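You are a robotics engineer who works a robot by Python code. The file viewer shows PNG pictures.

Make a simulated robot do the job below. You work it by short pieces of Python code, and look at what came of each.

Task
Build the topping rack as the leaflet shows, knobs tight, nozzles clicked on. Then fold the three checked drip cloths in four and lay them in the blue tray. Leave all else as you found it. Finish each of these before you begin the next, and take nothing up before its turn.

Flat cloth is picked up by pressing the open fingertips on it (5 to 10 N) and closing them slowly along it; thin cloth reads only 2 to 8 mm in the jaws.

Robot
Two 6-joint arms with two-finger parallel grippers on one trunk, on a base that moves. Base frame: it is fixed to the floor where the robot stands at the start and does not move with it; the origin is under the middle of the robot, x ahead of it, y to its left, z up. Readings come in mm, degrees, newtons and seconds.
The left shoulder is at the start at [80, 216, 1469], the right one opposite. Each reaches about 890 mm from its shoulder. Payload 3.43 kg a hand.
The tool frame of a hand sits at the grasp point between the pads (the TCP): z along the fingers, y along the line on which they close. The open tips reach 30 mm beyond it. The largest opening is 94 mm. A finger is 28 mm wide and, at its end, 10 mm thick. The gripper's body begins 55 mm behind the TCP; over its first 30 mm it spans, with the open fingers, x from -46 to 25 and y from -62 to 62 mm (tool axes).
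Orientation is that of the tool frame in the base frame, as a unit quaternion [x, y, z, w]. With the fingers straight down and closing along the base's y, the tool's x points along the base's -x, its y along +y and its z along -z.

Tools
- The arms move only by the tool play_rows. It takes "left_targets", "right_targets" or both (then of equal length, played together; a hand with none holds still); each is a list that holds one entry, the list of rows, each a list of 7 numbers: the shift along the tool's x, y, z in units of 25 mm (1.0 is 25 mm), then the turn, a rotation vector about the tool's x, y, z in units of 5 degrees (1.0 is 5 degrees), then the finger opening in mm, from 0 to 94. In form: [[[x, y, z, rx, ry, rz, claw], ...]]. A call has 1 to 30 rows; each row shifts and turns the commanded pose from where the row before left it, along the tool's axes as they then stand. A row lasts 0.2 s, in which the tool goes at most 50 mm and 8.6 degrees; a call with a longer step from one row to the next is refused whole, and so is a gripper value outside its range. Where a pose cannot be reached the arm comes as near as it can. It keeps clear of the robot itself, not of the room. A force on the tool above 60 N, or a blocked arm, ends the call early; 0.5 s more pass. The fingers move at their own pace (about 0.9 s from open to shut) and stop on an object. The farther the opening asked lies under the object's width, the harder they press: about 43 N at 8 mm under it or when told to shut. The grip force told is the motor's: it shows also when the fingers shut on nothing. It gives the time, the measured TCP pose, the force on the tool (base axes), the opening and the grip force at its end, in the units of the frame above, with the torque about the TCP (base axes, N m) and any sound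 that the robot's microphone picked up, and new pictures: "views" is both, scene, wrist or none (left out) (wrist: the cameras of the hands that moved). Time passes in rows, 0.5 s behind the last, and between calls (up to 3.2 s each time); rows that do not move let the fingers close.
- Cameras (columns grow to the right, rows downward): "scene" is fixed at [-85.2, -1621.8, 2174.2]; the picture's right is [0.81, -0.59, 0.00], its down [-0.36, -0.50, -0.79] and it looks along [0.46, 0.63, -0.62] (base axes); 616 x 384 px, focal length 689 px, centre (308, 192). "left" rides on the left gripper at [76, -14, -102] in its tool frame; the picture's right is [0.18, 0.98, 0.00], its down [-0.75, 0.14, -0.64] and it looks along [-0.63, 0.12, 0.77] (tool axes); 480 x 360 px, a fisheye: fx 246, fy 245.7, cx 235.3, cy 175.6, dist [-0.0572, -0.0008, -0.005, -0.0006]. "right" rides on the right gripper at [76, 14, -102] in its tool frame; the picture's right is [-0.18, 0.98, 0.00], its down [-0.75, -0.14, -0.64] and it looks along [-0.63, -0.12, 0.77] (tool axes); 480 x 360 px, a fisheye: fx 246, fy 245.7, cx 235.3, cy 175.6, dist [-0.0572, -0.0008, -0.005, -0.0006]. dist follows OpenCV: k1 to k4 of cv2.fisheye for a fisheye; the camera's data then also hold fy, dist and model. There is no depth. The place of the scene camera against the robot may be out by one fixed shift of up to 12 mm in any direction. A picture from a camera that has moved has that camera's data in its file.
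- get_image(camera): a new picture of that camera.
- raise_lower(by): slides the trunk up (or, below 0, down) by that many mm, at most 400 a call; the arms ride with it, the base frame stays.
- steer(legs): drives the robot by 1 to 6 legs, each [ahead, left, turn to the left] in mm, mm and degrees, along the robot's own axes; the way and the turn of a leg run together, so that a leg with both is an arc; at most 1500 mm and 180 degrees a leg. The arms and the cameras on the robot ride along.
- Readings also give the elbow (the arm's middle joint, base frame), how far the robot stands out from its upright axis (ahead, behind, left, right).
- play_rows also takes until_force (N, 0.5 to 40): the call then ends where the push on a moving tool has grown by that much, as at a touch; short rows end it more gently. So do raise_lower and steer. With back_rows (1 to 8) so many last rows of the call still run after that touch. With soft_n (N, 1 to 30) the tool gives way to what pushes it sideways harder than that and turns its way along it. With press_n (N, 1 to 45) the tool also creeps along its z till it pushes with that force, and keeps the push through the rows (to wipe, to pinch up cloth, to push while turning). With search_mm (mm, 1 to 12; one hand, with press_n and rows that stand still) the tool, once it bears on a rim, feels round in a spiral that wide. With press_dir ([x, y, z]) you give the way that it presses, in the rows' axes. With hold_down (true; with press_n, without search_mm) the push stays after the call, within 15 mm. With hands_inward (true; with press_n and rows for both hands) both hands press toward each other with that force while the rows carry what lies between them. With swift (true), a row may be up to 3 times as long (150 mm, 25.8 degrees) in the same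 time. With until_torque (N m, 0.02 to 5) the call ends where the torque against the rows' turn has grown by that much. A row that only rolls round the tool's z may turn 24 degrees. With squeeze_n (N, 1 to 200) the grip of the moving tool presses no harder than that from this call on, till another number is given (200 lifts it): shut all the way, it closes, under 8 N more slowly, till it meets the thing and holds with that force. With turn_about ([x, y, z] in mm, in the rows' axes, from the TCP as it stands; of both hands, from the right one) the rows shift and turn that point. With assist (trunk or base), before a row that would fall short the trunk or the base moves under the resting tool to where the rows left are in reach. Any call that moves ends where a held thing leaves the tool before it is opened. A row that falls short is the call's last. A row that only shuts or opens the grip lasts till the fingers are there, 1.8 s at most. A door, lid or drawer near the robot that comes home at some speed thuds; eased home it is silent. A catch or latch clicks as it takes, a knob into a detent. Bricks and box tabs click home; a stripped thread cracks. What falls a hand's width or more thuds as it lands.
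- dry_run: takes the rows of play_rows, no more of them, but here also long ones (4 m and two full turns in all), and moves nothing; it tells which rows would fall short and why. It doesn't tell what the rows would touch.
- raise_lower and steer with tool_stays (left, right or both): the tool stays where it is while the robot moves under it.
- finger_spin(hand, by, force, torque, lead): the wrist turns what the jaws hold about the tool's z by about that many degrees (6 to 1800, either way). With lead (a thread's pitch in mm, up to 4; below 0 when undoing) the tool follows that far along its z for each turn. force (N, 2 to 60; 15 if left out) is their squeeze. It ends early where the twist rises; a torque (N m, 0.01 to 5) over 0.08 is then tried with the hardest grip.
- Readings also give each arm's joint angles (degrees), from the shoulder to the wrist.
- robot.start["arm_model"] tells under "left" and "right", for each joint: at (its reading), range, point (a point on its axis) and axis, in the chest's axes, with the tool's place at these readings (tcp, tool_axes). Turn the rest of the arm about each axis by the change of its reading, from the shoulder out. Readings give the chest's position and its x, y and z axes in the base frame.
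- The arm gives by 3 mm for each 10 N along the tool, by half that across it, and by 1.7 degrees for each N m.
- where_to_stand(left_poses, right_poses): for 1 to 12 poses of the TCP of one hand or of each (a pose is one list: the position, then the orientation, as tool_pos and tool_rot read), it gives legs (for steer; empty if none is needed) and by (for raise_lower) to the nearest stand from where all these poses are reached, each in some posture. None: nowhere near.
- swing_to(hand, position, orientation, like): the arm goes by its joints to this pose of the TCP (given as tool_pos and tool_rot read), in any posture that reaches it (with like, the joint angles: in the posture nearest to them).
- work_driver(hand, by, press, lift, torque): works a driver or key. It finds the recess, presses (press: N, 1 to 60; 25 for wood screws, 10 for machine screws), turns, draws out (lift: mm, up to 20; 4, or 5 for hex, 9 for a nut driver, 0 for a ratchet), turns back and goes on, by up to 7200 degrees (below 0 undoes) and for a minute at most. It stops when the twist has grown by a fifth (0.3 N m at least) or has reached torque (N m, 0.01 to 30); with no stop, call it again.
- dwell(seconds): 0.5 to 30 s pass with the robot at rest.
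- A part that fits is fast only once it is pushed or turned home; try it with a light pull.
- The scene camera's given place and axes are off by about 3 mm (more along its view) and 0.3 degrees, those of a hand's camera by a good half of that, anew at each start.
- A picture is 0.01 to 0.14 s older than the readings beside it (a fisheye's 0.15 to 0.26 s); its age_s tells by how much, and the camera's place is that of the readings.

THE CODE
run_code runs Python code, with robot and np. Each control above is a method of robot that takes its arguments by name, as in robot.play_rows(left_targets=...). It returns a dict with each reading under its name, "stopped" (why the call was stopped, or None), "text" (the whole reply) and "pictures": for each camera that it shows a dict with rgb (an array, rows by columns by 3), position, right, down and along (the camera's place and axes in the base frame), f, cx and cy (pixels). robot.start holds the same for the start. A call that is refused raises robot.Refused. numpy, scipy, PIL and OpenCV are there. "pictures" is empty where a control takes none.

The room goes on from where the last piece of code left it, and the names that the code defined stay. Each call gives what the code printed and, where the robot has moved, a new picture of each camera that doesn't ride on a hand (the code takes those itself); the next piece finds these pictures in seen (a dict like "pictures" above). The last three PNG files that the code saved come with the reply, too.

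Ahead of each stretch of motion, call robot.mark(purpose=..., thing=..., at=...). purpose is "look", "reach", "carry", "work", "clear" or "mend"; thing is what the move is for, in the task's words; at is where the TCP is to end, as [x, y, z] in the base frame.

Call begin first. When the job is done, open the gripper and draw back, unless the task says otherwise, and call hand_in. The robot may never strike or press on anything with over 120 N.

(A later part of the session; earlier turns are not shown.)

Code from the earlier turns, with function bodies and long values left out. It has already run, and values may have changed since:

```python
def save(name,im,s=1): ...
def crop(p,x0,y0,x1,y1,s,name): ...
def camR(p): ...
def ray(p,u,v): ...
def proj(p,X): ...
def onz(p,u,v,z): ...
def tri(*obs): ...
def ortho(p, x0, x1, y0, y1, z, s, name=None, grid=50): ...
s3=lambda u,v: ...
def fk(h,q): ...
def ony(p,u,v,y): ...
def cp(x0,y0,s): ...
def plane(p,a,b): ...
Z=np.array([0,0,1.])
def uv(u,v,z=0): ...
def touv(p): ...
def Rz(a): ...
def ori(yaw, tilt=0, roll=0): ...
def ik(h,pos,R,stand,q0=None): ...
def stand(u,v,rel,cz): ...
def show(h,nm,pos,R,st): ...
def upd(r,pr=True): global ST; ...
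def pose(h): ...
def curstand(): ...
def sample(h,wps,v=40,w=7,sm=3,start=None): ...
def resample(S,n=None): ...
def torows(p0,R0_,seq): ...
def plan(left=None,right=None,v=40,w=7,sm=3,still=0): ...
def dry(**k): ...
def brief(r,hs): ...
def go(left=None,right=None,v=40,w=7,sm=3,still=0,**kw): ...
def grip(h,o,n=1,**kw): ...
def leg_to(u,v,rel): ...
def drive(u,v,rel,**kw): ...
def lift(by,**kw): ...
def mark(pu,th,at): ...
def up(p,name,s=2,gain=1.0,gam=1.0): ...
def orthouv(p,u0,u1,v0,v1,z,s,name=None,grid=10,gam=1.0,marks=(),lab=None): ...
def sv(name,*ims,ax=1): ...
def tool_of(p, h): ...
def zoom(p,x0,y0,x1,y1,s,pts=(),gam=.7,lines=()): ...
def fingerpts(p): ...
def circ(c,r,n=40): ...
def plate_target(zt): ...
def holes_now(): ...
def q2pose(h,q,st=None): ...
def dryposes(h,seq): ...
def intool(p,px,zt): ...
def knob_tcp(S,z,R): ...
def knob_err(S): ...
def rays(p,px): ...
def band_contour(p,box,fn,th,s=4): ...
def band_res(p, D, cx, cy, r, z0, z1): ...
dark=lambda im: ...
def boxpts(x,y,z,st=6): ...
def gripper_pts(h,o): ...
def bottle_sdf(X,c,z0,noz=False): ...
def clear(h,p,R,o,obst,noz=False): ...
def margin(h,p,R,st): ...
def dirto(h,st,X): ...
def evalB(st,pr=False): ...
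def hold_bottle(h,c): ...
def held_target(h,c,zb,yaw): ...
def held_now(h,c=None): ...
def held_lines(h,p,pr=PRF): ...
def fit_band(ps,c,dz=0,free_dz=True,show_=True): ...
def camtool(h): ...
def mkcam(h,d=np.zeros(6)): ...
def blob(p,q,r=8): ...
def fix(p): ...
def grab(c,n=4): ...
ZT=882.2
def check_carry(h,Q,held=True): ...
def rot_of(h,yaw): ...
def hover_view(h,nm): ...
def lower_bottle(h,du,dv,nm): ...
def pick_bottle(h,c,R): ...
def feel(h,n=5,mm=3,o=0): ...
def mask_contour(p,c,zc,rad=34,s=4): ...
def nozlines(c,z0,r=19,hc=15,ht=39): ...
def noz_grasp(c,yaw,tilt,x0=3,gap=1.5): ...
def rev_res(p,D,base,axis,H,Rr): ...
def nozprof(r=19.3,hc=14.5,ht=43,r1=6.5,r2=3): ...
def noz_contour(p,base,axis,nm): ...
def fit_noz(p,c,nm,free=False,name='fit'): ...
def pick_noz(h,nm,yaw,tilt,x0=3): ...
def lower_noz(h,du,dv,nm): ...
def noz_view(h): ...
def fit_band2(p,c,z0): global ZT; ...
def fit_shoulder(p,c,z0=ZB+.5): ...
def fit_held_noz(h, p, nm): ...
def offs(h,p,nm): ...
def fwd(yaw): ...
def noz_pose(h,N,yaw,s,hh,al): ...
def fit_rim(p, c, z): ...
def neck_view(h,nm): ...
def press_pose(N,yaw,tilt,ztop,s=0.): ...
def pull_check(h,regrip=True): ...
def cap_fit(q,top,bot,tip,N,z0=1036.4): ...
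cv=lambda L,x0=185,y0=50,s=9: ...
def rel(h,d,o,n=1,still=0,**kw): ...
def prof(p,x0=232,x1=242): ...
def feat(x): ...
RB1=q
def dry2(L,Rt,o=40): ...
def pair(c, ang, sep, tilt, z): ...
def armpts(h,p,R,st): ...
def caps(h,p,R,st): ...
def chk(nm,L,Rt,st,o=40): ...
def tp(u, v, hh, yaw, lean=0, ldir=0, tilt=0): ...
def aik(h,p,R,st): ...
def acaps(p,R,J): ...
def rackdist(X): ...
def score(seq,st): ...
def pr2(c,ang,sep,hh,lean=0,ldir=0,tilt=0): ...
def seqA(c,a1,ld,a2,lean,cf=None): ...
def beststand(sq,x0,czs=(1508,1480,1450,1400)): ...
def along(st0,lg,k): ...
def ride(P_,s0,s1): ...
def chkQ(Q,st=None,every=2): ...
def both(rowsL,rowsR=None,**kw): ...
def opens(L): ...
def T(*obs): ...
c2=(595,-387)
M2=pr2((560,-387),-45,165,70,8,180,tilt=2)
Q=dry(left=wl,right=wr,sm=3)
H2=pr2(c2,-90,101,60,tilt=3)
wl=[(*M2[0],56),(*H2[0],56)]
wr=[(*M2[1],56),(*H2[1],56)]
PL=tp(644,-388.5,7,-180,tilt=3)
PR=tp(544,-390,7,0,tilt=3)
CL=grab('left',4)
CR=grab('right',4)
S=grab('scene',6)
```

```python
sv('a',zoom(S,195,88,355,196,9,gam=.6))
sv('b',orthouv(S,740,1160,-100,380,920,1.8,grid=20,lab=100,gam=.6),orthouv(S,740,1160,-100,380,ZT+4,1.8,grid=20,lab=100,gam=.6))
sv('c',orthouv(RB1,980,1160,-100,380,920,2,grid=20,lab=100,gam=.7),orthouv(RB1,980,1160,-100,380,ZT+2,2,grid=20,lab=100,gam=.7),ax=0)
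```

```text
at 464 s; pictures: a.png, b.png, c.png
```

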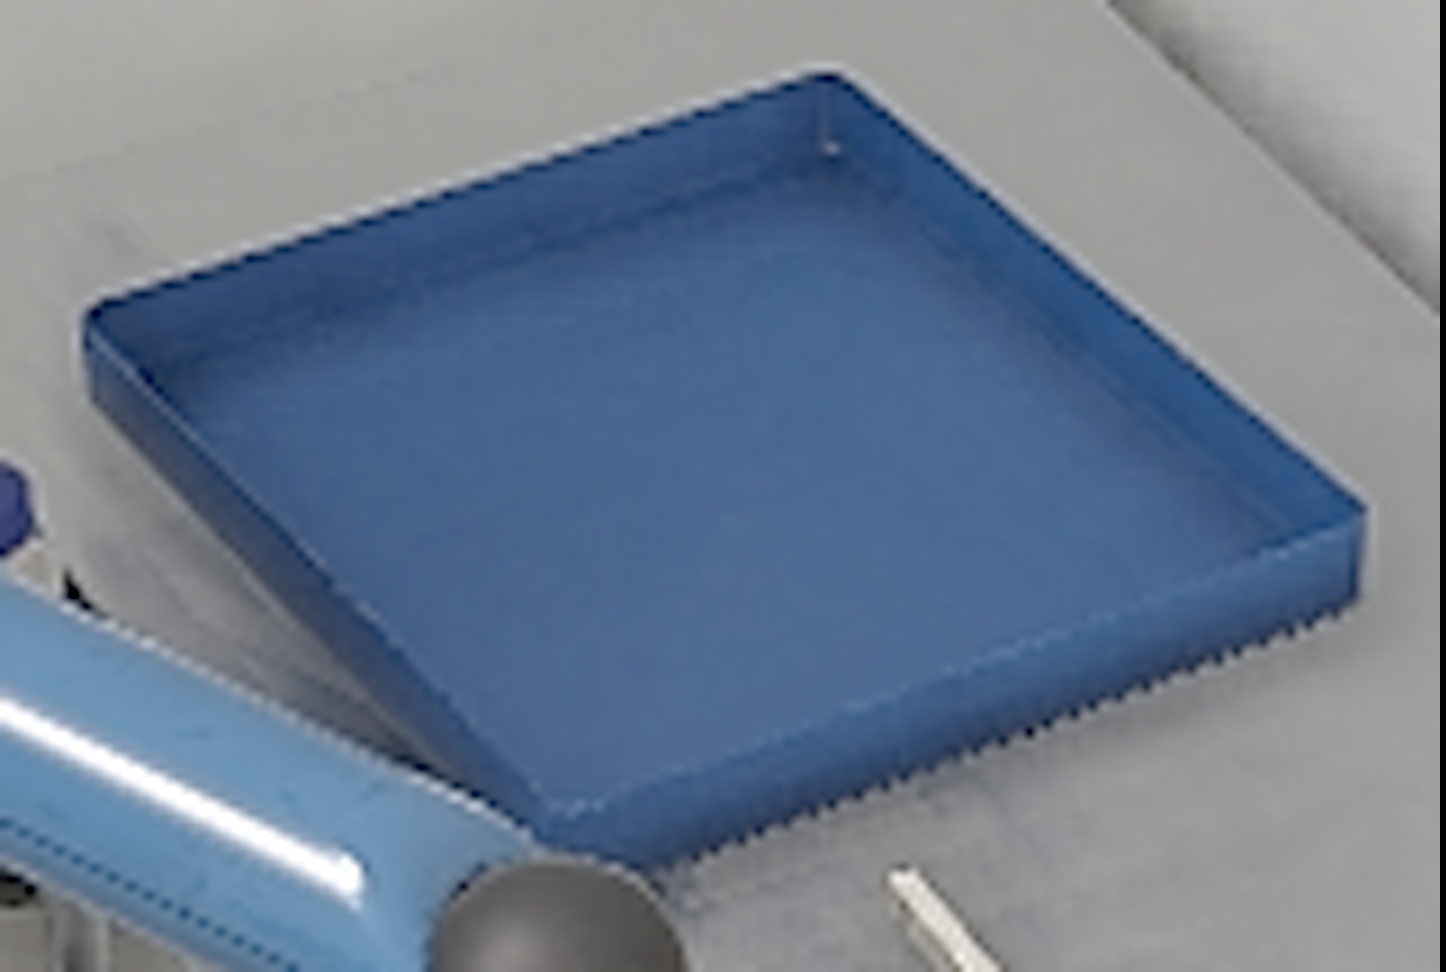

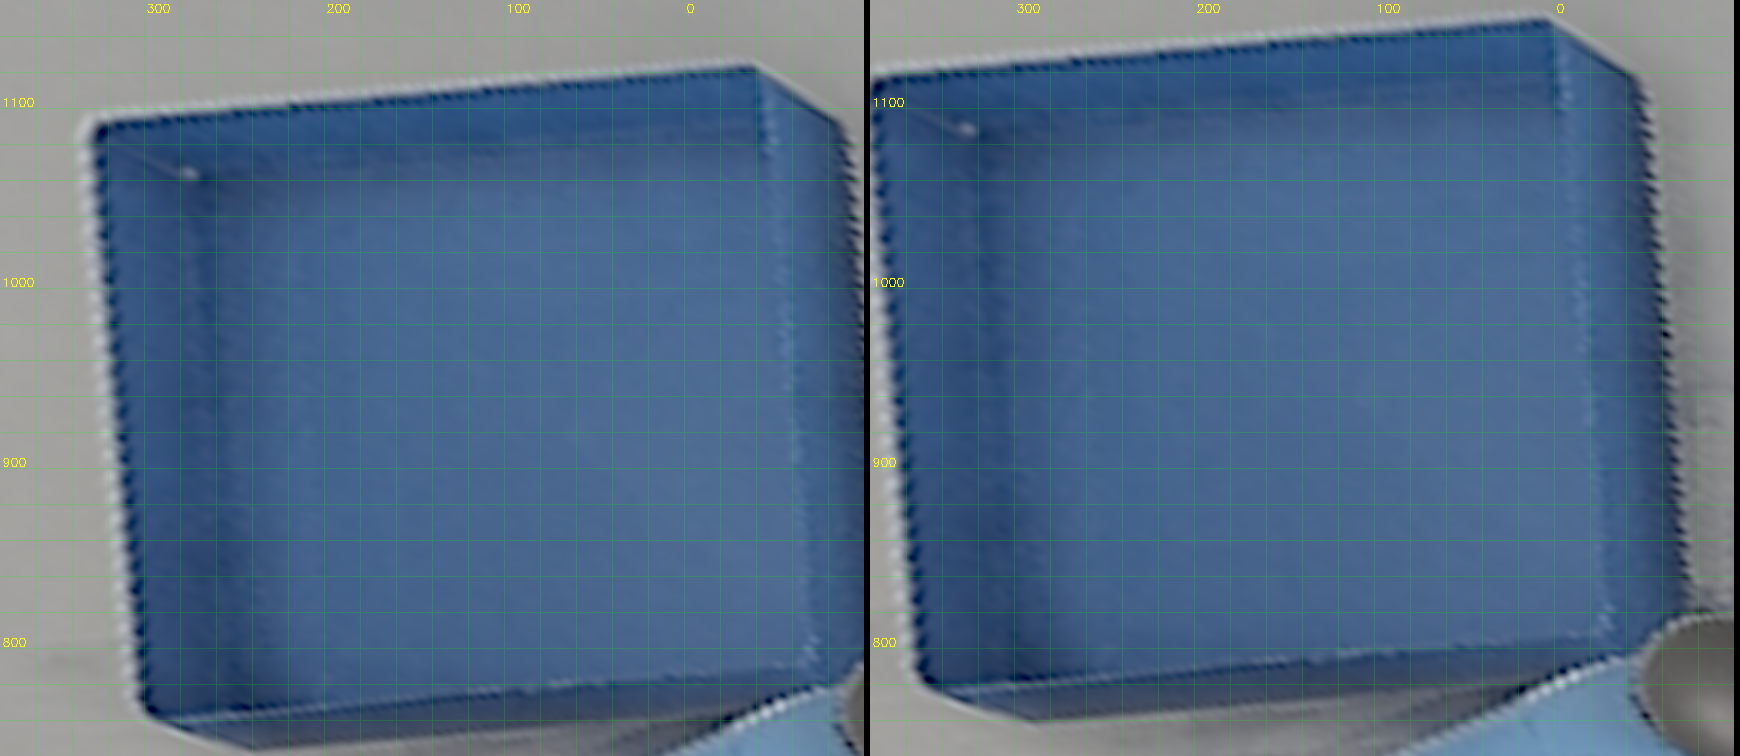

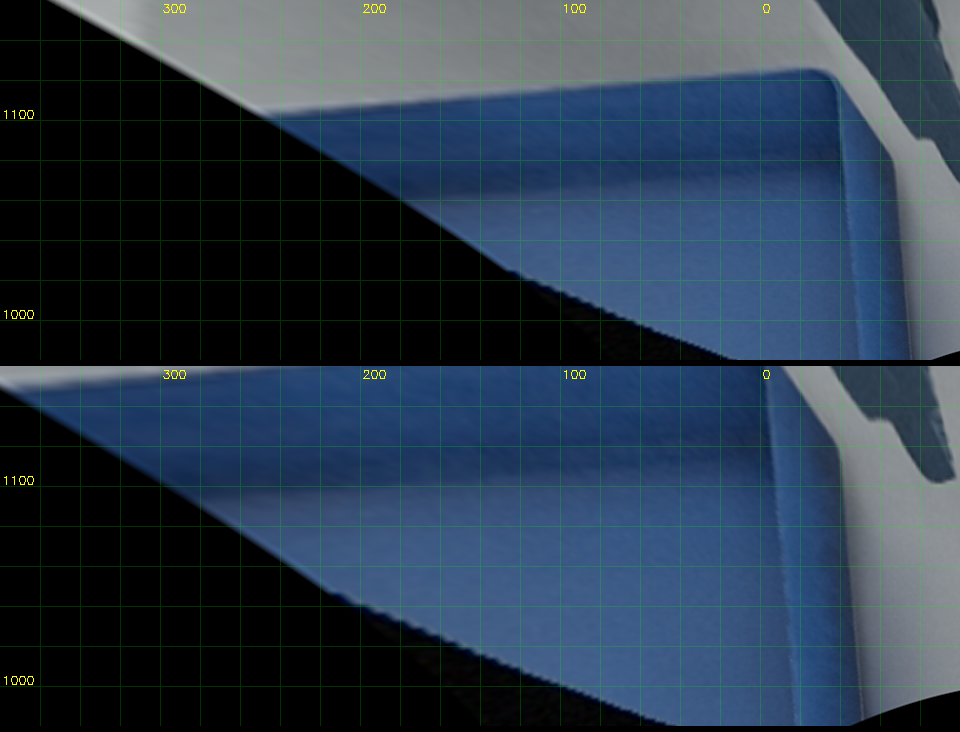

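```python
TC=np.array([940.5,129.]); TA=5.1; ta=np.array([np.cos(np.radians(TA)),np.sin(np.radians(TA))]); tb=np.array([-ta[1],ta[0]]); HF=3.
def tray(a,b): return TC+ta*a+tb*b
def seqT(a,b,sg,l0,l1,sep=100):
    # sg -1: lay toward the robot; lean is always toward the robot
    c=lambda s:tray(a+sg*s,b)
    return [pr2(c(-75),TA,sep,180,l0,180+TA,3),pr2(c(-62),TA,sep,HF+122,l0,180+TA,3),pr2(c(48),TA,sep,HF+13,l1,180+TA,3),pr2(c(85),TA,sep,HF+18,l1,180+TA,3)]
for a,b,sg,l0,l1 in ((78,88,-1,28,22),(78,-88,-1,28,22),(-78,0,1,15,0),(-78,0,1,15,-8),(-78,0,-1,15,10),(-78,-88,1,15,0),(-78,-88,-1,15,10)):
    print(a,b,sg,l0,l1); c=tray(a,b); beststand(seqT(a,b,sg,l0,l1),(320,c[1]-50,5),czs=(1508,1470))
```

```text
78 88 -1 28 22
  cz 1508 base 322 173 hd -1.7 margin 2.2 3robst
  cz 1470 base 291 163 hd 0.7 margin -3.1 3robst
78 -88 -1 28 22
  cz 1508 base 325 -32 hd 8.9 margin 1.6 3lobst
  cz 1470 base 324 -32 hd 14.7 margin -3.4 3lobst
-78 0 1 15 0
  cz 1508 base 335 128 hd 1.5 margin 5.7 3rj4lo
  cz 1470 base 299 96 hd 3.5 margin 0.9 0rj6
-78 0 1 15 -8
  cz 1508 base 335 132 hd 1.4 margin -16.5 3lj4lo
  cz 1470 base 335 51 hd 6.5 margin -0.6 0lj6
-78 0 -1 15 10
  cz 1508 base 189 42 hd 6.4 margin 0.8 3lobst
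  cz 1470 base 205 4 hd 16.3 margin -2.8 3lobst
-78 -88 1 15 0
  cz 1508 base 335 40 hd 1.5 margin 3.1 3lj4lo
  cz 1470 base 308 -8 hd 4.5 margin 0.9 0lj6
-78 -88 -1 15 10
  cz 1508 base 269 83 hd 14.8 margin 3.3 3lobst
  cz 1470 base 298 78 hd 28.3 margin 0.1 3lobst
at 464 s; pictures: none, as the robot has not moved
```

```python
for l0,l1 in ((28,14),(25,10)):
    beststand(seqT(78,88,-1,l0,l1),(322,173,0),czs=(1508,))
for b_ in ((322,173,-1.7),(300,173,0),(310,150,3),(310,200,-3)):
    print(b_)
    for i,P_ in enumerate(seqT(78,88,-1,28,14)): chk(str(i),*P_,stand(*b_,1508),20)
```

```text
cz 1508 base 335 167 hd -0.3 margin 8.0 1rj4lo
  cz 1508 base 335 175 hd 3.7 margin 9.6 3robst
(322, 173, -1.7)
0          | l j=[-9, 38, 63, -5, -73, -75] e=0 obst=132 | r j=[-21, 50, 40, -4, -62, -76] e=0 obst=176 | arms 31 grip 12
1          | l j=[-9, 35, 58, -5, -65, -74] e=0 obst=119 | r j=[-21, 49, 32, -5, -53, -75] e=0 obst=163 | arms 31 grip 12
2          | l j=[-11, 26, 57, -1, -69, -72] e=0 obst=64 | r j=[-23, 39, 34, -1, -59, -74] e=0 obst=88 | arms 31 grip 12
3          | l j=[-12, 19, 69, -2, -74, -71] e=0 obst=42 | r j=[-24, 29, 54, -1, -68, -73] e=0 obst=44 | arms 31 grip 12
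(300, 173, 0)
0          | l j=[-10, 44, 51, -5, -68, -75] e=0 obst=158 | r j=[-18, 56, 29, -4, -57, -76] e=0 obst=202 | arms 31 grip 12
1          | l j=[-11, 42, 45, -5, -60, -74] e=0 obst=141 | r j=[-19, 59, 12, -5, -43, -74] e=3 obst=196 | arms 31 grip 12
2          | l j=[-12, 33, 46, -1, -64, -73] e=0 obst=76 | r j=[-20, 48, 18, -1, -51, -75] e=0 obst=115 | arms 31 grip 12
3          | l j=[-13, 25, 61, -2, -71, -71] e=0 obst=48 | r j=[-21, 32, 48, -1, -66, -74] e=0 obst=50 | arms 31 grip 12
(310, 150, 3)
0          | l j=[-11, 44, 52, -4, -68, -77] e=0 obst=152 | r j=[-18, 50, 40, -5, -63, -74] e=0 obst=176 | arms 31 grip 12
1          | l j=[-12, 42, 46, -4, -60, -76] e=0 obst=135 | r j=[-18, 50, 31, -6, -53, -73] e=0 obst=166 | arms 31 grip 12
2          | l j=[-13, 32, 47, -1, -65, -75] e=0 obst=70 | r j=[-20, 40, 34, -2, -59, -72] e=0 obst=91 | arms 31 grip 12
3          | l j=[-14, 24, 62, -1, -71, -74] e=0 obst=42 | r j=[-21, 29, 53, -2, -68, -71] e=0 obst=47 | arms 31 grip 12
(310, 200, -3)
0          | l j=[-10, 41, 58, -6, -71, -72] e=0 obst=148 | r j=[-19, 53, 34, -3, -59, -79] e=0 obst=189 | arms 31 grip 12
1          | l j=[-10, 38, 53, -6, -64, -71] e=0 obst=133 | r j=[-20, 54, 21, -3, -48, -78] e=0 obst=180 | arms 31 grip 12
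2          | l j=[-12, 29, 52, -2, -67, -70] e=0 obst=76 | r j=[-21, 43, 28, 0, -56, -78] e=0 obst=96 | arms 31 grip 12
3          | l j=[-14, 22, 65, -2, -73, -68] e=0 obst=53 | r j=[-22, 30, 51, 0, -67, -77] e=0 obst=43 | arms 31 grip 12
at 464 s; pictures: none, as the robot has not moved
```

```python
c2=(594,-389.5)
A1=pr2(c2,-90,99,45,tilt=3); A2=pr2((602,-392),-84,99,128,6,100,tilt=3)
wl=[(*A1[0],0,14),(*A2[0],0,20)]; wr=[(*A1[1],0,14),(*A2[1],0,20)]
Q=plan(wl,wr,sm=2)[1]; chkQ(Q)
mark('work','brown drip cloth',A2[1][0])
go(left=wl,right=wr,sm=2,still=2)
CL=grab('left',4); CR=grab('right',4); S=grab('scene',6)
sv('b',zoom(CL,120,0,360,240,3,gam=.7),zoom(CR,120,0,360,240,3,gam=.7))
sv('c',zoom(S,170,160,340,320,6,gam=.8))
```

```text
margin (np.float64(6.820267701588975), '8rj6') gripper-obst [265. 266.] gripper-gripper 11
t 466.4 stopped: None | chest z 1508.3
  left uv [ 653.5 -382.4 1035.5] tool_pos=[589.8, -474.8, 1035.5] force=[-0.8, 1.7, 0.4] moment=[-0.45, 0.17, -0.22] opening=5.6 grasp_force=31.6 joint angles=[-18.7, 19.9, 0.0, 87.4, 5.6, -103.0, -116.5]
  right uv [ 550.9 -394.  1035.5] tool_pos=[486.6, -471.1, 1035.5] force=[2.1, 0.2, -2.8] moment=[-0.02, 0.17, -0.16] opening=2.0 grasp_force=43.1 joint angles=[-28.2, 9.7, 0.0, 101.8, -5.1, -106.8, -17.3]
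  >> left joints allow a turn about the tool's z of: [50.0, -150.0] | right joints allow a turn about the tool's z of: [150.0, -150.0]
at 469 s; pictures: scene, b.png, c.png
```

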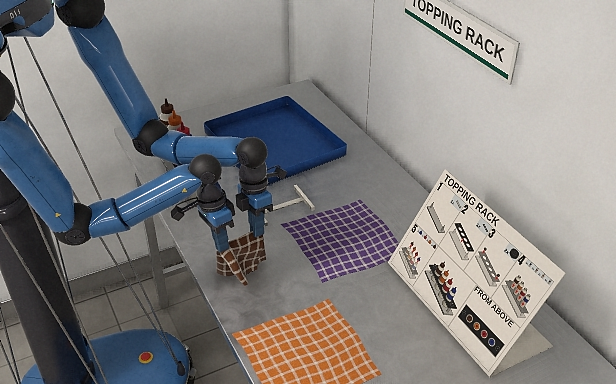

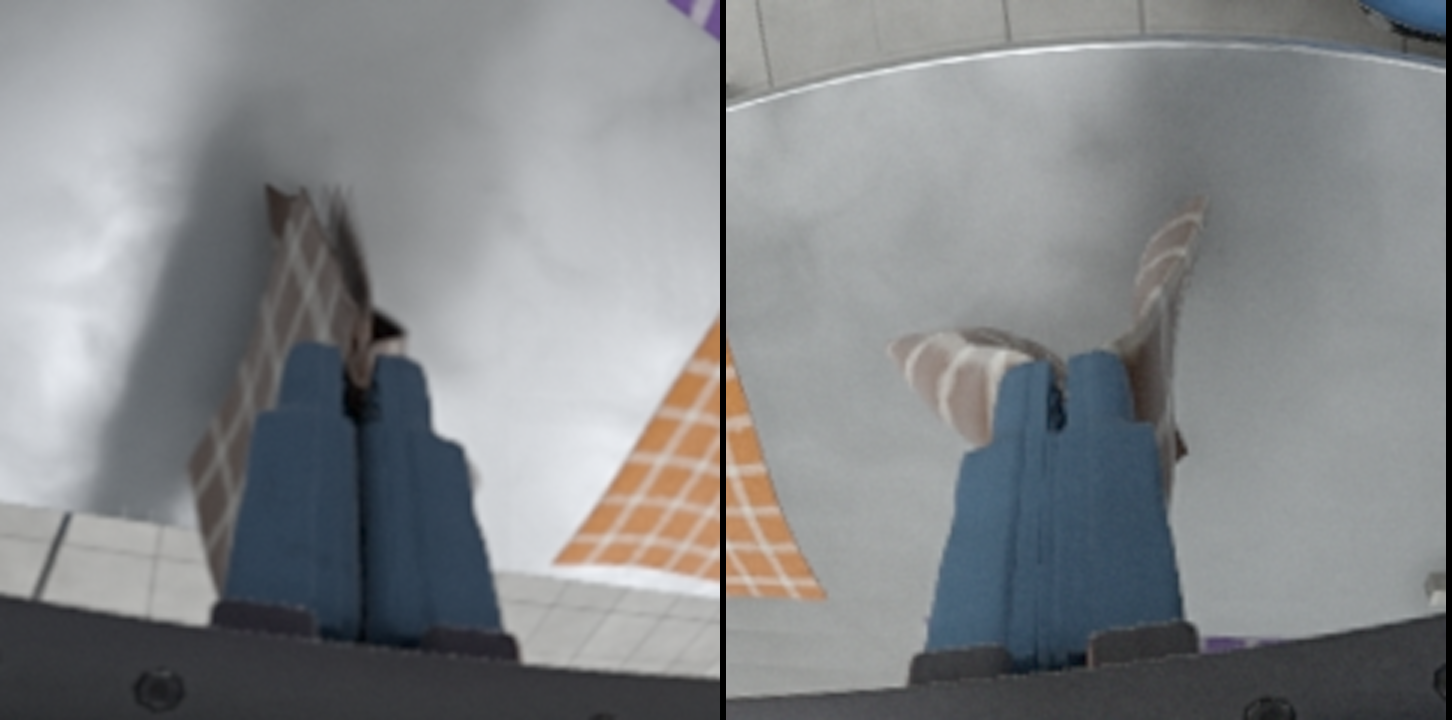

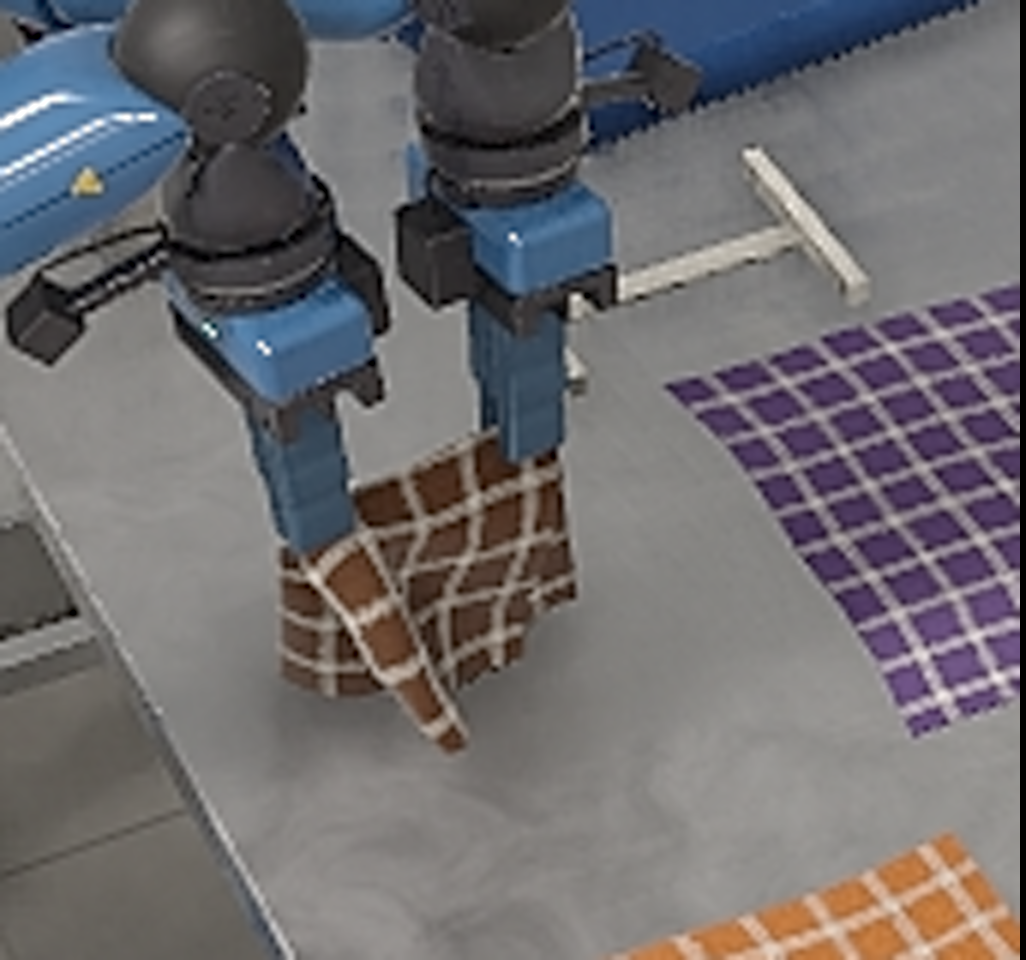

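```python
st0=curstand(); hd0=st0[2]+8.5; b0=touv([st0[0],st0[1]])[:2]
def rob(a,l,st=None):
    st=st or curstand(); return touv(np.array([st[0],st[1],0])+fwd(st[2])*a+fwd(st[2]+90)*l)[:2]
ca=hd0+TA
C1=pr2(rob(560,20),-58,99,165,14,122,tilt=3); C2=pr2(rob(630,40),ca,99,185,22,ca+180,tilt=3)
wl=[(*C1[0],0,25),(*C2[0],0,25)]; wr=[(*C1[1],0,25),(*C2[1],0,25)]
Q=dry(left=wl,right=wr,w=5,sm=3); chkQ(Q)
print([round(float(np.linalg.norm(a[0]+30*a[1][:,2]-b[0]-30*b[1][:,2])),1) for a,b in zip(Q['left'],Q['right'])])
lg=leg_to(330,170,0); print(lg)
for k in np.linspace(0,1,9):
    s1=along(st0,lg,k); a_,b_=ride(C2[0],st0,s1),ride(C2[1],st0,s1); chk(str(touv([s1[0],s1[1]])[:2].round())+str(touv(b_[0])[:2].round()),a_,b_,s1,5)
```

```text
rows 13
every row is in reach
margin (np.float64(7.279911409739398), '0rj6') gripper-obst [273. 286.] gripper-gripper 9
[99.6, 98.4, 97.4, 97.0, 97.2, 97.9, 97.8, 97.0, 96.5, 96.6, 97.5, 98.5, 99.0]
[39.48545325931461, 290.6597186336809, 37.5]
[205. -87.][ 692. -476.] | l j=[-15, 22, 93, -5, -93, -72] e=0 obst=145 | r j=[-22, 27, 85, -3, -90, -75] e=0 obst=329 | arms 30 grip 11
[230. -61.][ 747. -408.] | l j=[-15, 22, 93, -5, -93, -72] e=0 obst=103 | r j=[-22, 27, 85, -3, -90, -75] e=0 obst=301 | arms 30 grip 11
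[253. -32.][ 797. -336.] | l j=[-15, 22, 93, -5, -93, -72] e=0 obst=75 | r j=[-22, 27, 85, -3, -90, -75] e=0 obst=263 | arms 30 grip 11
[273.  -1.][ 840. -260.] | l j=[-15, 22, 93, -5, -93, -72] e=0 obst=61 | r j=[-22, 27, 85, -3, -90, -75] e=0 obst=223 | arms 30 grip 11
[291.  31.][ 877. -181.] | l j=[-15, 22, 93, -5, -93, -72] e=0 obst=60 | r j=[-22, 27, 85, -3, -90, -75] e=0 obst=188 | arms 30 grip 11
[306.  64.][907. -99.] | l j=[-15, 22, 93, -5, -93, -72] e=0 obst=58 | r j=[-22, 27, 85, -3, -90, -75] e=0 obst=139 | arms 30 grip 11
[318.  99.][931. -14.] | l j=[-15, 22, 93, -5, -93, -72] e=0 obst=59 | r j=[-22, 27, 85, -3, -90, -75] e=0 obst=100 | arms 30 grip 11
[327. 134.][947.  72.] | l j=[-15, 22, 93, -5, -93, -72] e=0 obst=60 | r j=[-22, 27, 85, -3, -90, -75] e=0 obst=77 | arms 30 grip 11
[333. 170.][957. 159.] | l j=[-15, 22, 93, -5, -93, -72] e=0 obst=81 | r j=[-22, 27, 85, -3, -90, -75] e=0 obst=69 | arms 30 grip 11
at 469 s; pictures: scene
```

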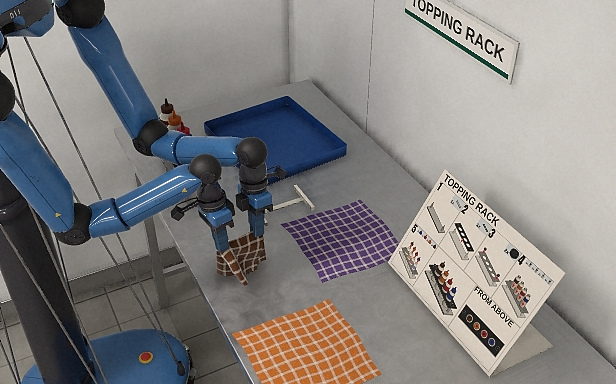

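```python
mark('carry','brown drip cloth',pr2(tray(126,88),TA,99,16,14,180+TA,3)[1][0])
go(left=wl,right=wr,w=5,sm=3)
drive(328,170,0)
CL=grab('left',4); CR=grab('right',4); S=grab('scene',6)
sv('b',zoom(CL,0,0,480,360,2,gam=.7),zoom(CR,0,0,480,360,2,gam=.7))
sv('c',zoom(S,170,30,360,200,6,gam=.8))
```

```text
t 471.9 stopped: None | chest z 1508.3
  left uv [ 747.3 -390.5 1094.8] tool_pos=[681.4, -496.7, 1094.8] force=[-3.6, 1.2, 1.4] moment=[-0.52, -0.39, -0.23] opening=5.4 grasp_force=30.7 joint angles=[-14.8, 21.7, 0.0, 93.1, -4.7, -92.9, -71.6]
  right uv [ 693.2 -476.1 1095. ] tool_pos=[615.2, -573.3, 1095.0] force=[0.4, 2.5, -0.6] moment=[-0.16, -0.15, -0.06] opening=1.9 grasp_force=43.0 joint angles=[-22.0, 26.7, 0.0, 85.1, -3.4, -89.6, -74.7]
  >> left joints allow a turn about the tool's z of: [100.0, -150.0] | right joints allow a turn about the tool's z of: [150.0, -90.0]
t 479.2 stopped: stopped in leg 1: the robot was blocked (the scanner: something stands in the base's way); the commanded pose is now the measured one | chest z 1508.3
  left uv [ 944.2  206.9 1094.7] tool_pos=[964.4, 65.1, 1094.7] force=[-3.7, 0.2, -0.1] moment=[-0.27, -0.74, -0.31] opening=5.3 grasp_force=30.6 joint angles=[-14.9, 21.8, 0.0, 93.0, -4.9, -92.9, -71.3]
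  right uv [ 948.7  106.2 1094.8] tool_pos=[954.0, -35.2, 1094.8] force=[0.6, 2.2, -0.3] moment=[0.09, -0.19, 0.05] opening=1.9 grasp_force=43.1 joint angles=[-22.1, 26.6, 0.0, 85.2, -3.5, -89.6, -74.6]
  >> stops so far: 1 | stopped in leg 1: the robot was blocked (the scanner: something stands in the base's way); the commanded pose is now the measured one
base uv [324.8 146.2] rel -2.6999999999999993
at 479 s; pictures: scene, b.png, c.png
```

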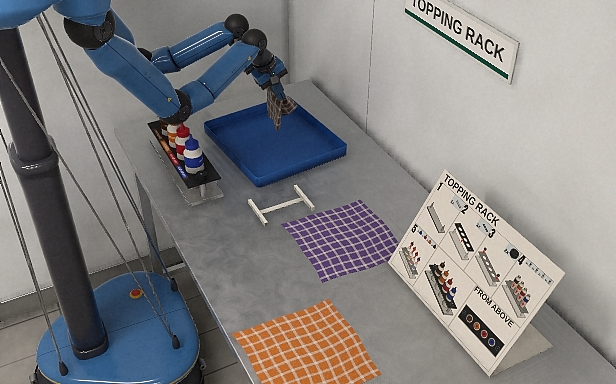

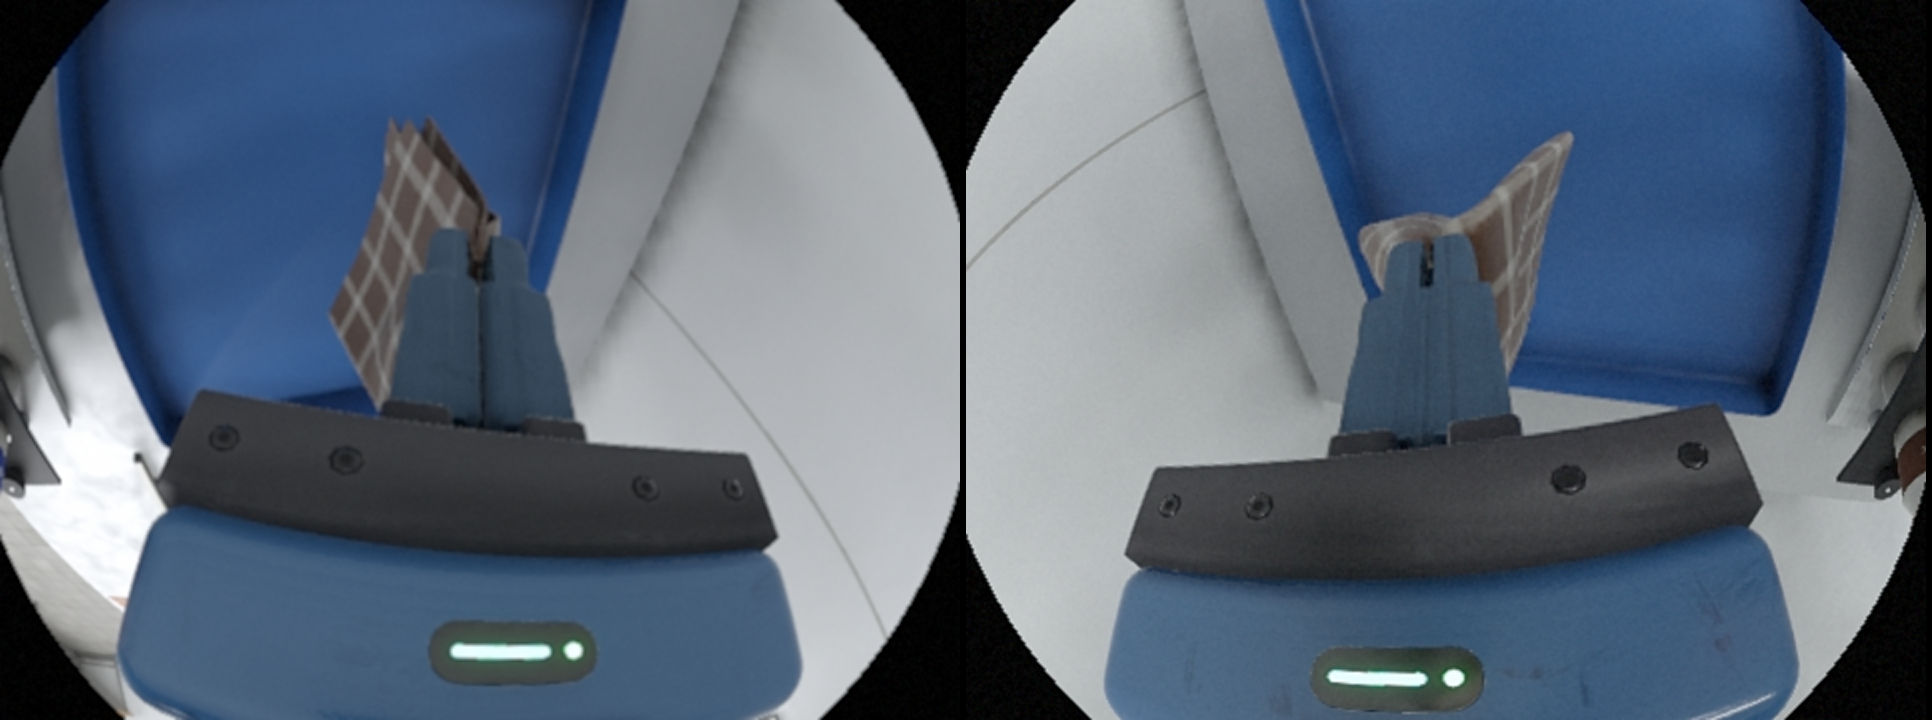

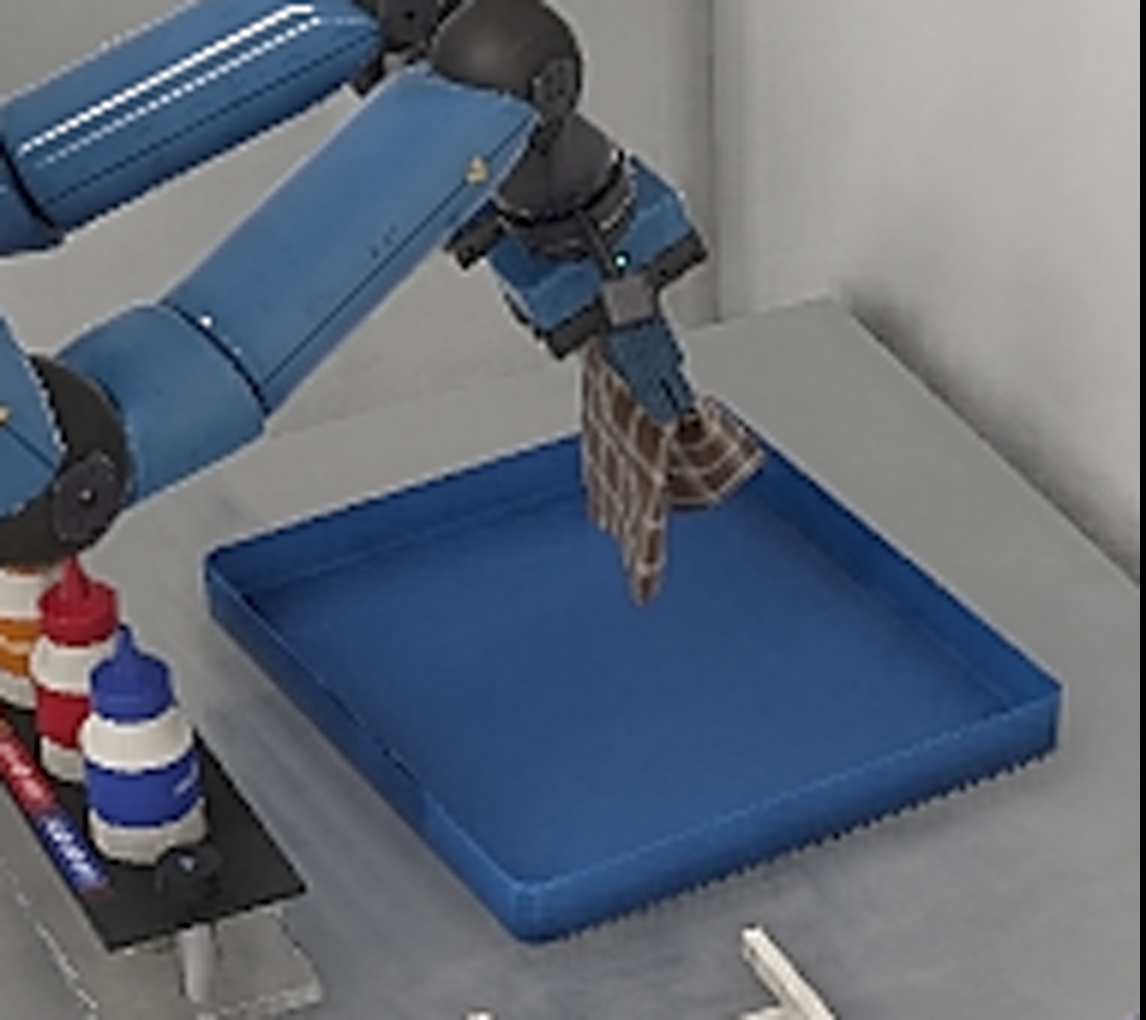

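```python
print(T((CR,302,66.5),(S,170+645/6-.5,30+603/6-.5)))
print(T((CR,198,116),(S,170+765/6-.5,30+457/6-.5)))
print(T((CL,165,157),(S,170+645/6-.5,30+603/6-.5)))
for hh in ('left','right'):
    p,R=pose(hh); print(hh,touv(p+30*R[:,2])-[0,0,ZT])
sv('a',orthouv(CL,740,1160,-100,380,920,1.6,grid=20,lab=100,gam=.6),orthouv(CR,740,1160,-100,380,920,1.6,grid=20,lab=100,gam=.6))
def laypath(a0,b,sg,pts,sep=99):
    W=[(pr2(tray(a0+sg*s,b),TA,sep,HF+h_,le,180+TA,3),o_,sp) for s,h_,le,o_,sp in pts]
    return [(*w[0],o_,sp) for w,o_,sp in W],[(*w[1],o_,sp) for w,o_,sp in W]
pts=[(-78,146,29,0,25),(-62,124,28,0,14),(-25,97,25,0,18),(20,55,20,0,18),(48,22,17,0,14),(58,14,16,0,8)]
wl,wr=laypath(76,82,-1,pts)
Q=dry(left=wl,right=wr,sm=2); chkQ(Q)
```

```text
(array([936.6, 102.1,  66.6]), [[-0.2, -0.1], [-1.8, 0.0]])
(array([1041.7,  147.9,  104.4]), [[0.0, 0.0], [0.5, 0.0]])
(array([935.3,  95.5,  68.1]), [[0.2, 0.1], [-1.3, 0.7]])
left [955.5 206.  184.7]
right [960.  108.3 184.9]
rows 20
every row is in reach
margin (np.float64(-2.245290441677639), '6rj4lo') gripper-obst [162. 170.] gripper-gripper 10
at 479 s; pictures: scene, a.png
```

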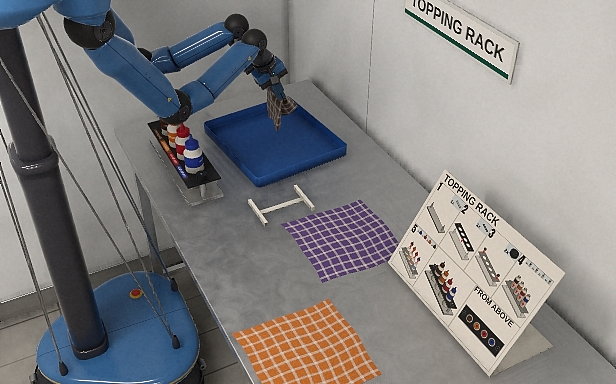

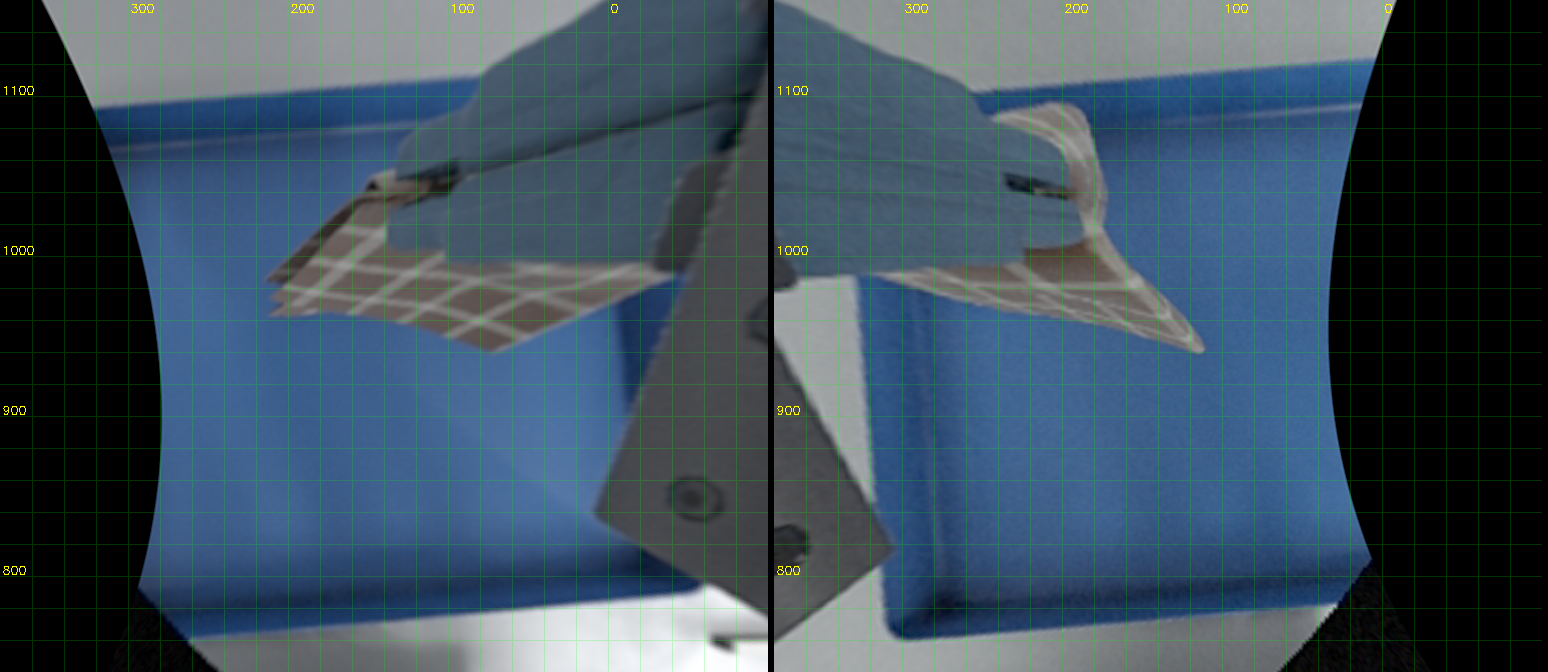

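```python
def laypath(b,pts,sep=99):
    W=[(pr2(tray(a_,b),TA,sep,HF+h_,le,180+TA,3),o_,sp) for a_,h_,le,o_,sp in pts]
    return [(*w[0],o_,sp) for w,o_,sp in W],[(*w[1],o_,sp) for w,o_,sp in W]
pts=[(153,140,33,0,22),(152,121,33,0,10),(128,116,31,0,13),(98,108,28,0,16),(68,91,24,0,16),(41,61,20,0,16),(22,28,17,0,14),(13,14,16,0,8)]
wl,wr=laypath(82,pts)
Q=dry(left=wl,right=wr,sm=2); chkQ(Q)
for a_,h_,le in ((13,14,16),(-12,15,14),(-24,18,12),(-24,60,12)): chk(str(a_),*pr2(tray(a_,82),TA,99,HF+h_,le,180+TA,3),curstand(),24)
```

```text
rows 23
every row is in reach
margin (np.float64(-2.1189275268192063), '8rj4lo') gripper-obst [157. 166.] gripper-gripper 10
13         | l j=[-8, 19, 68, -1, -71, -74] e=0 obst=33 | r j=[-27, 35, 42, -3, -61, -70] e=0 obst=66 | arms 30 grip 11
-12        | l j=[-9, 16, 73, -1, -75, -74] e=0 obst=25 | r j=[-28, 30, 51, -2, -67, -70] e=0 obst=46 | arms 30 grip 11
-24        | l j=[-9, 15, 75, -1, -78, -74] e=0 obst=24 | r j=[-28, 29, 54, -1, -70, -70] e=0 obst=43 | arms 30 grip 11
-24        | l j=[-9, 15, 83, -1, -86, -74] e=0 obst=34 | r j=[-28, 28, 64, -1, -79, -70] e=0 obst=49 | arms 30 grip 11
at 479 s; pictures: scene
```

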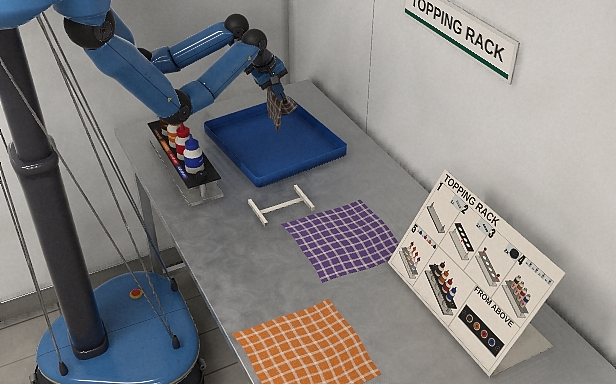

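```python
mark('carry','brown drip cloth',wr[-1][0])
go(left=wl,right=wr,sm=2,still=2)
CL=grab('left',4); CR=grab('right',4); S=grab('scene',6)
sv('b',zoom(CL,0,0,480,360,2,gam=.7),zoom(CR,0,0,480,360,2,gam=.7))
sv('c',zoom(S,170,30,360,200,6,gam=.8))
```

```text
t 484.2 stopped: None | chest z 1508.3
  left uv [933.2 261.4 928.5] tool_pos=[961.6, 120.6, 928.5] force=[-0.6, -0.4, 1.6] moment=[-0.24, -0.38, -0.13] opening=5.4 grasp_force=30.4 joint angles=[-8.3, 19.0, 0.0, 68.2, -1.7, -71.0, -74.1]
  right uv [942.7 160.3 927.9] tool_pos=[956.0, 19.2, 927.9] force=[0.6, 3.0, 2.0] moment=[-0.08, 0.15, 0.04] opening=1.9 grasp_force=43.1 joint angles=[-26.8, 34.6, 0.0, 42.6, -2.8, -60.9, -70.2]
  >> left joints allow a turn about the tool's z of: [90.0, -150.0] | right joints allow a turn about the tool's z of: [150.0, -100.0] | stops so far: 1
at 484 s; pictures: scene, b.png, c.png
```

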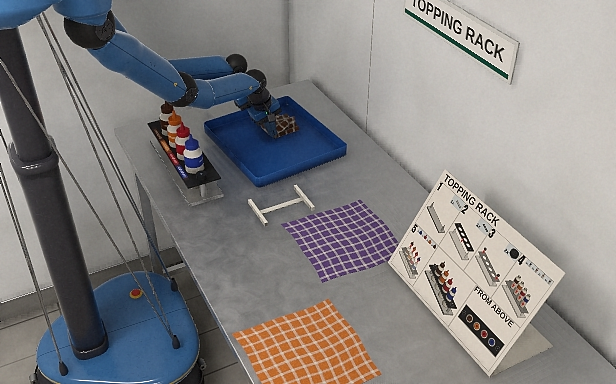

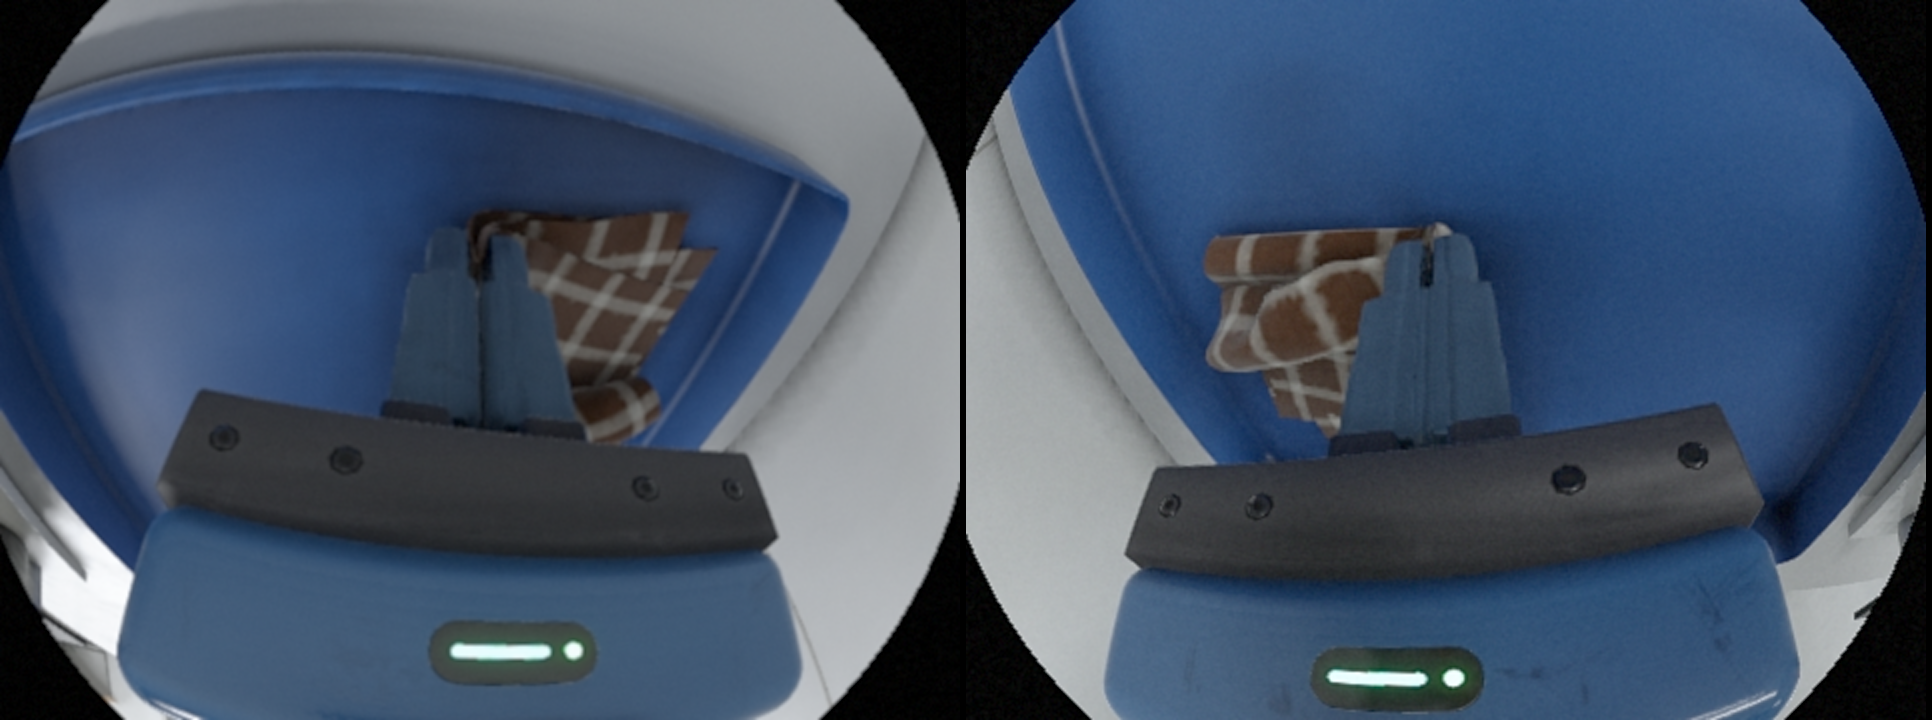

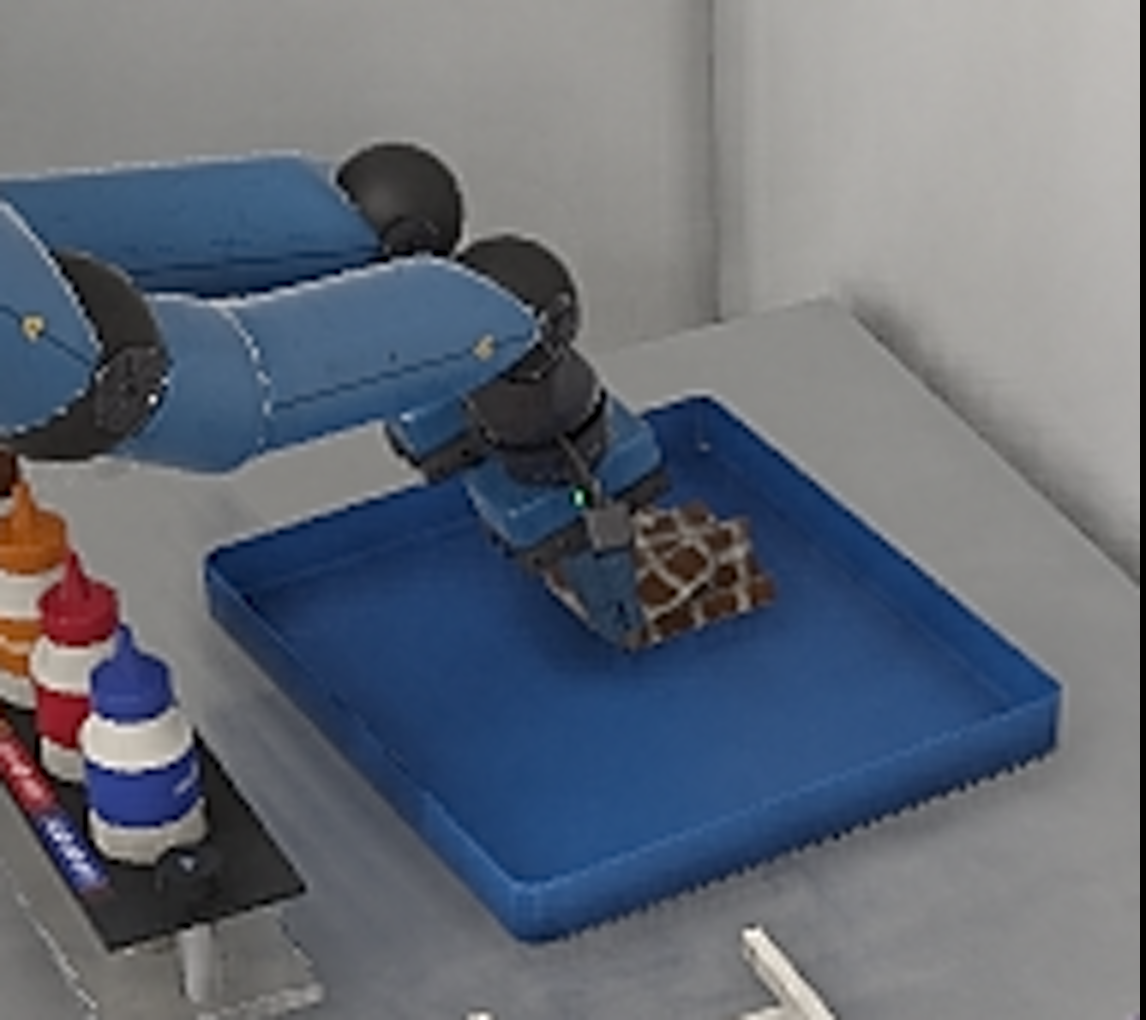

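```python
CL=grab('left',8); CR=grab('right',8)
sv('a',orthouv(CL,910,1100,120,310,ZT+8,4,grid=10,lab=50,gam=.6),orthouv(CR,910,1100,120,310,ZT+8,4,grid=10,lab=50,gam=.6))
sv('b',zoom(CL,220,90,380,240,5,gam=.55),zoom(CR,100,90,260,240,5,gam=.55))
```

```text
at 484 s; pictures: a.png, b.png
```

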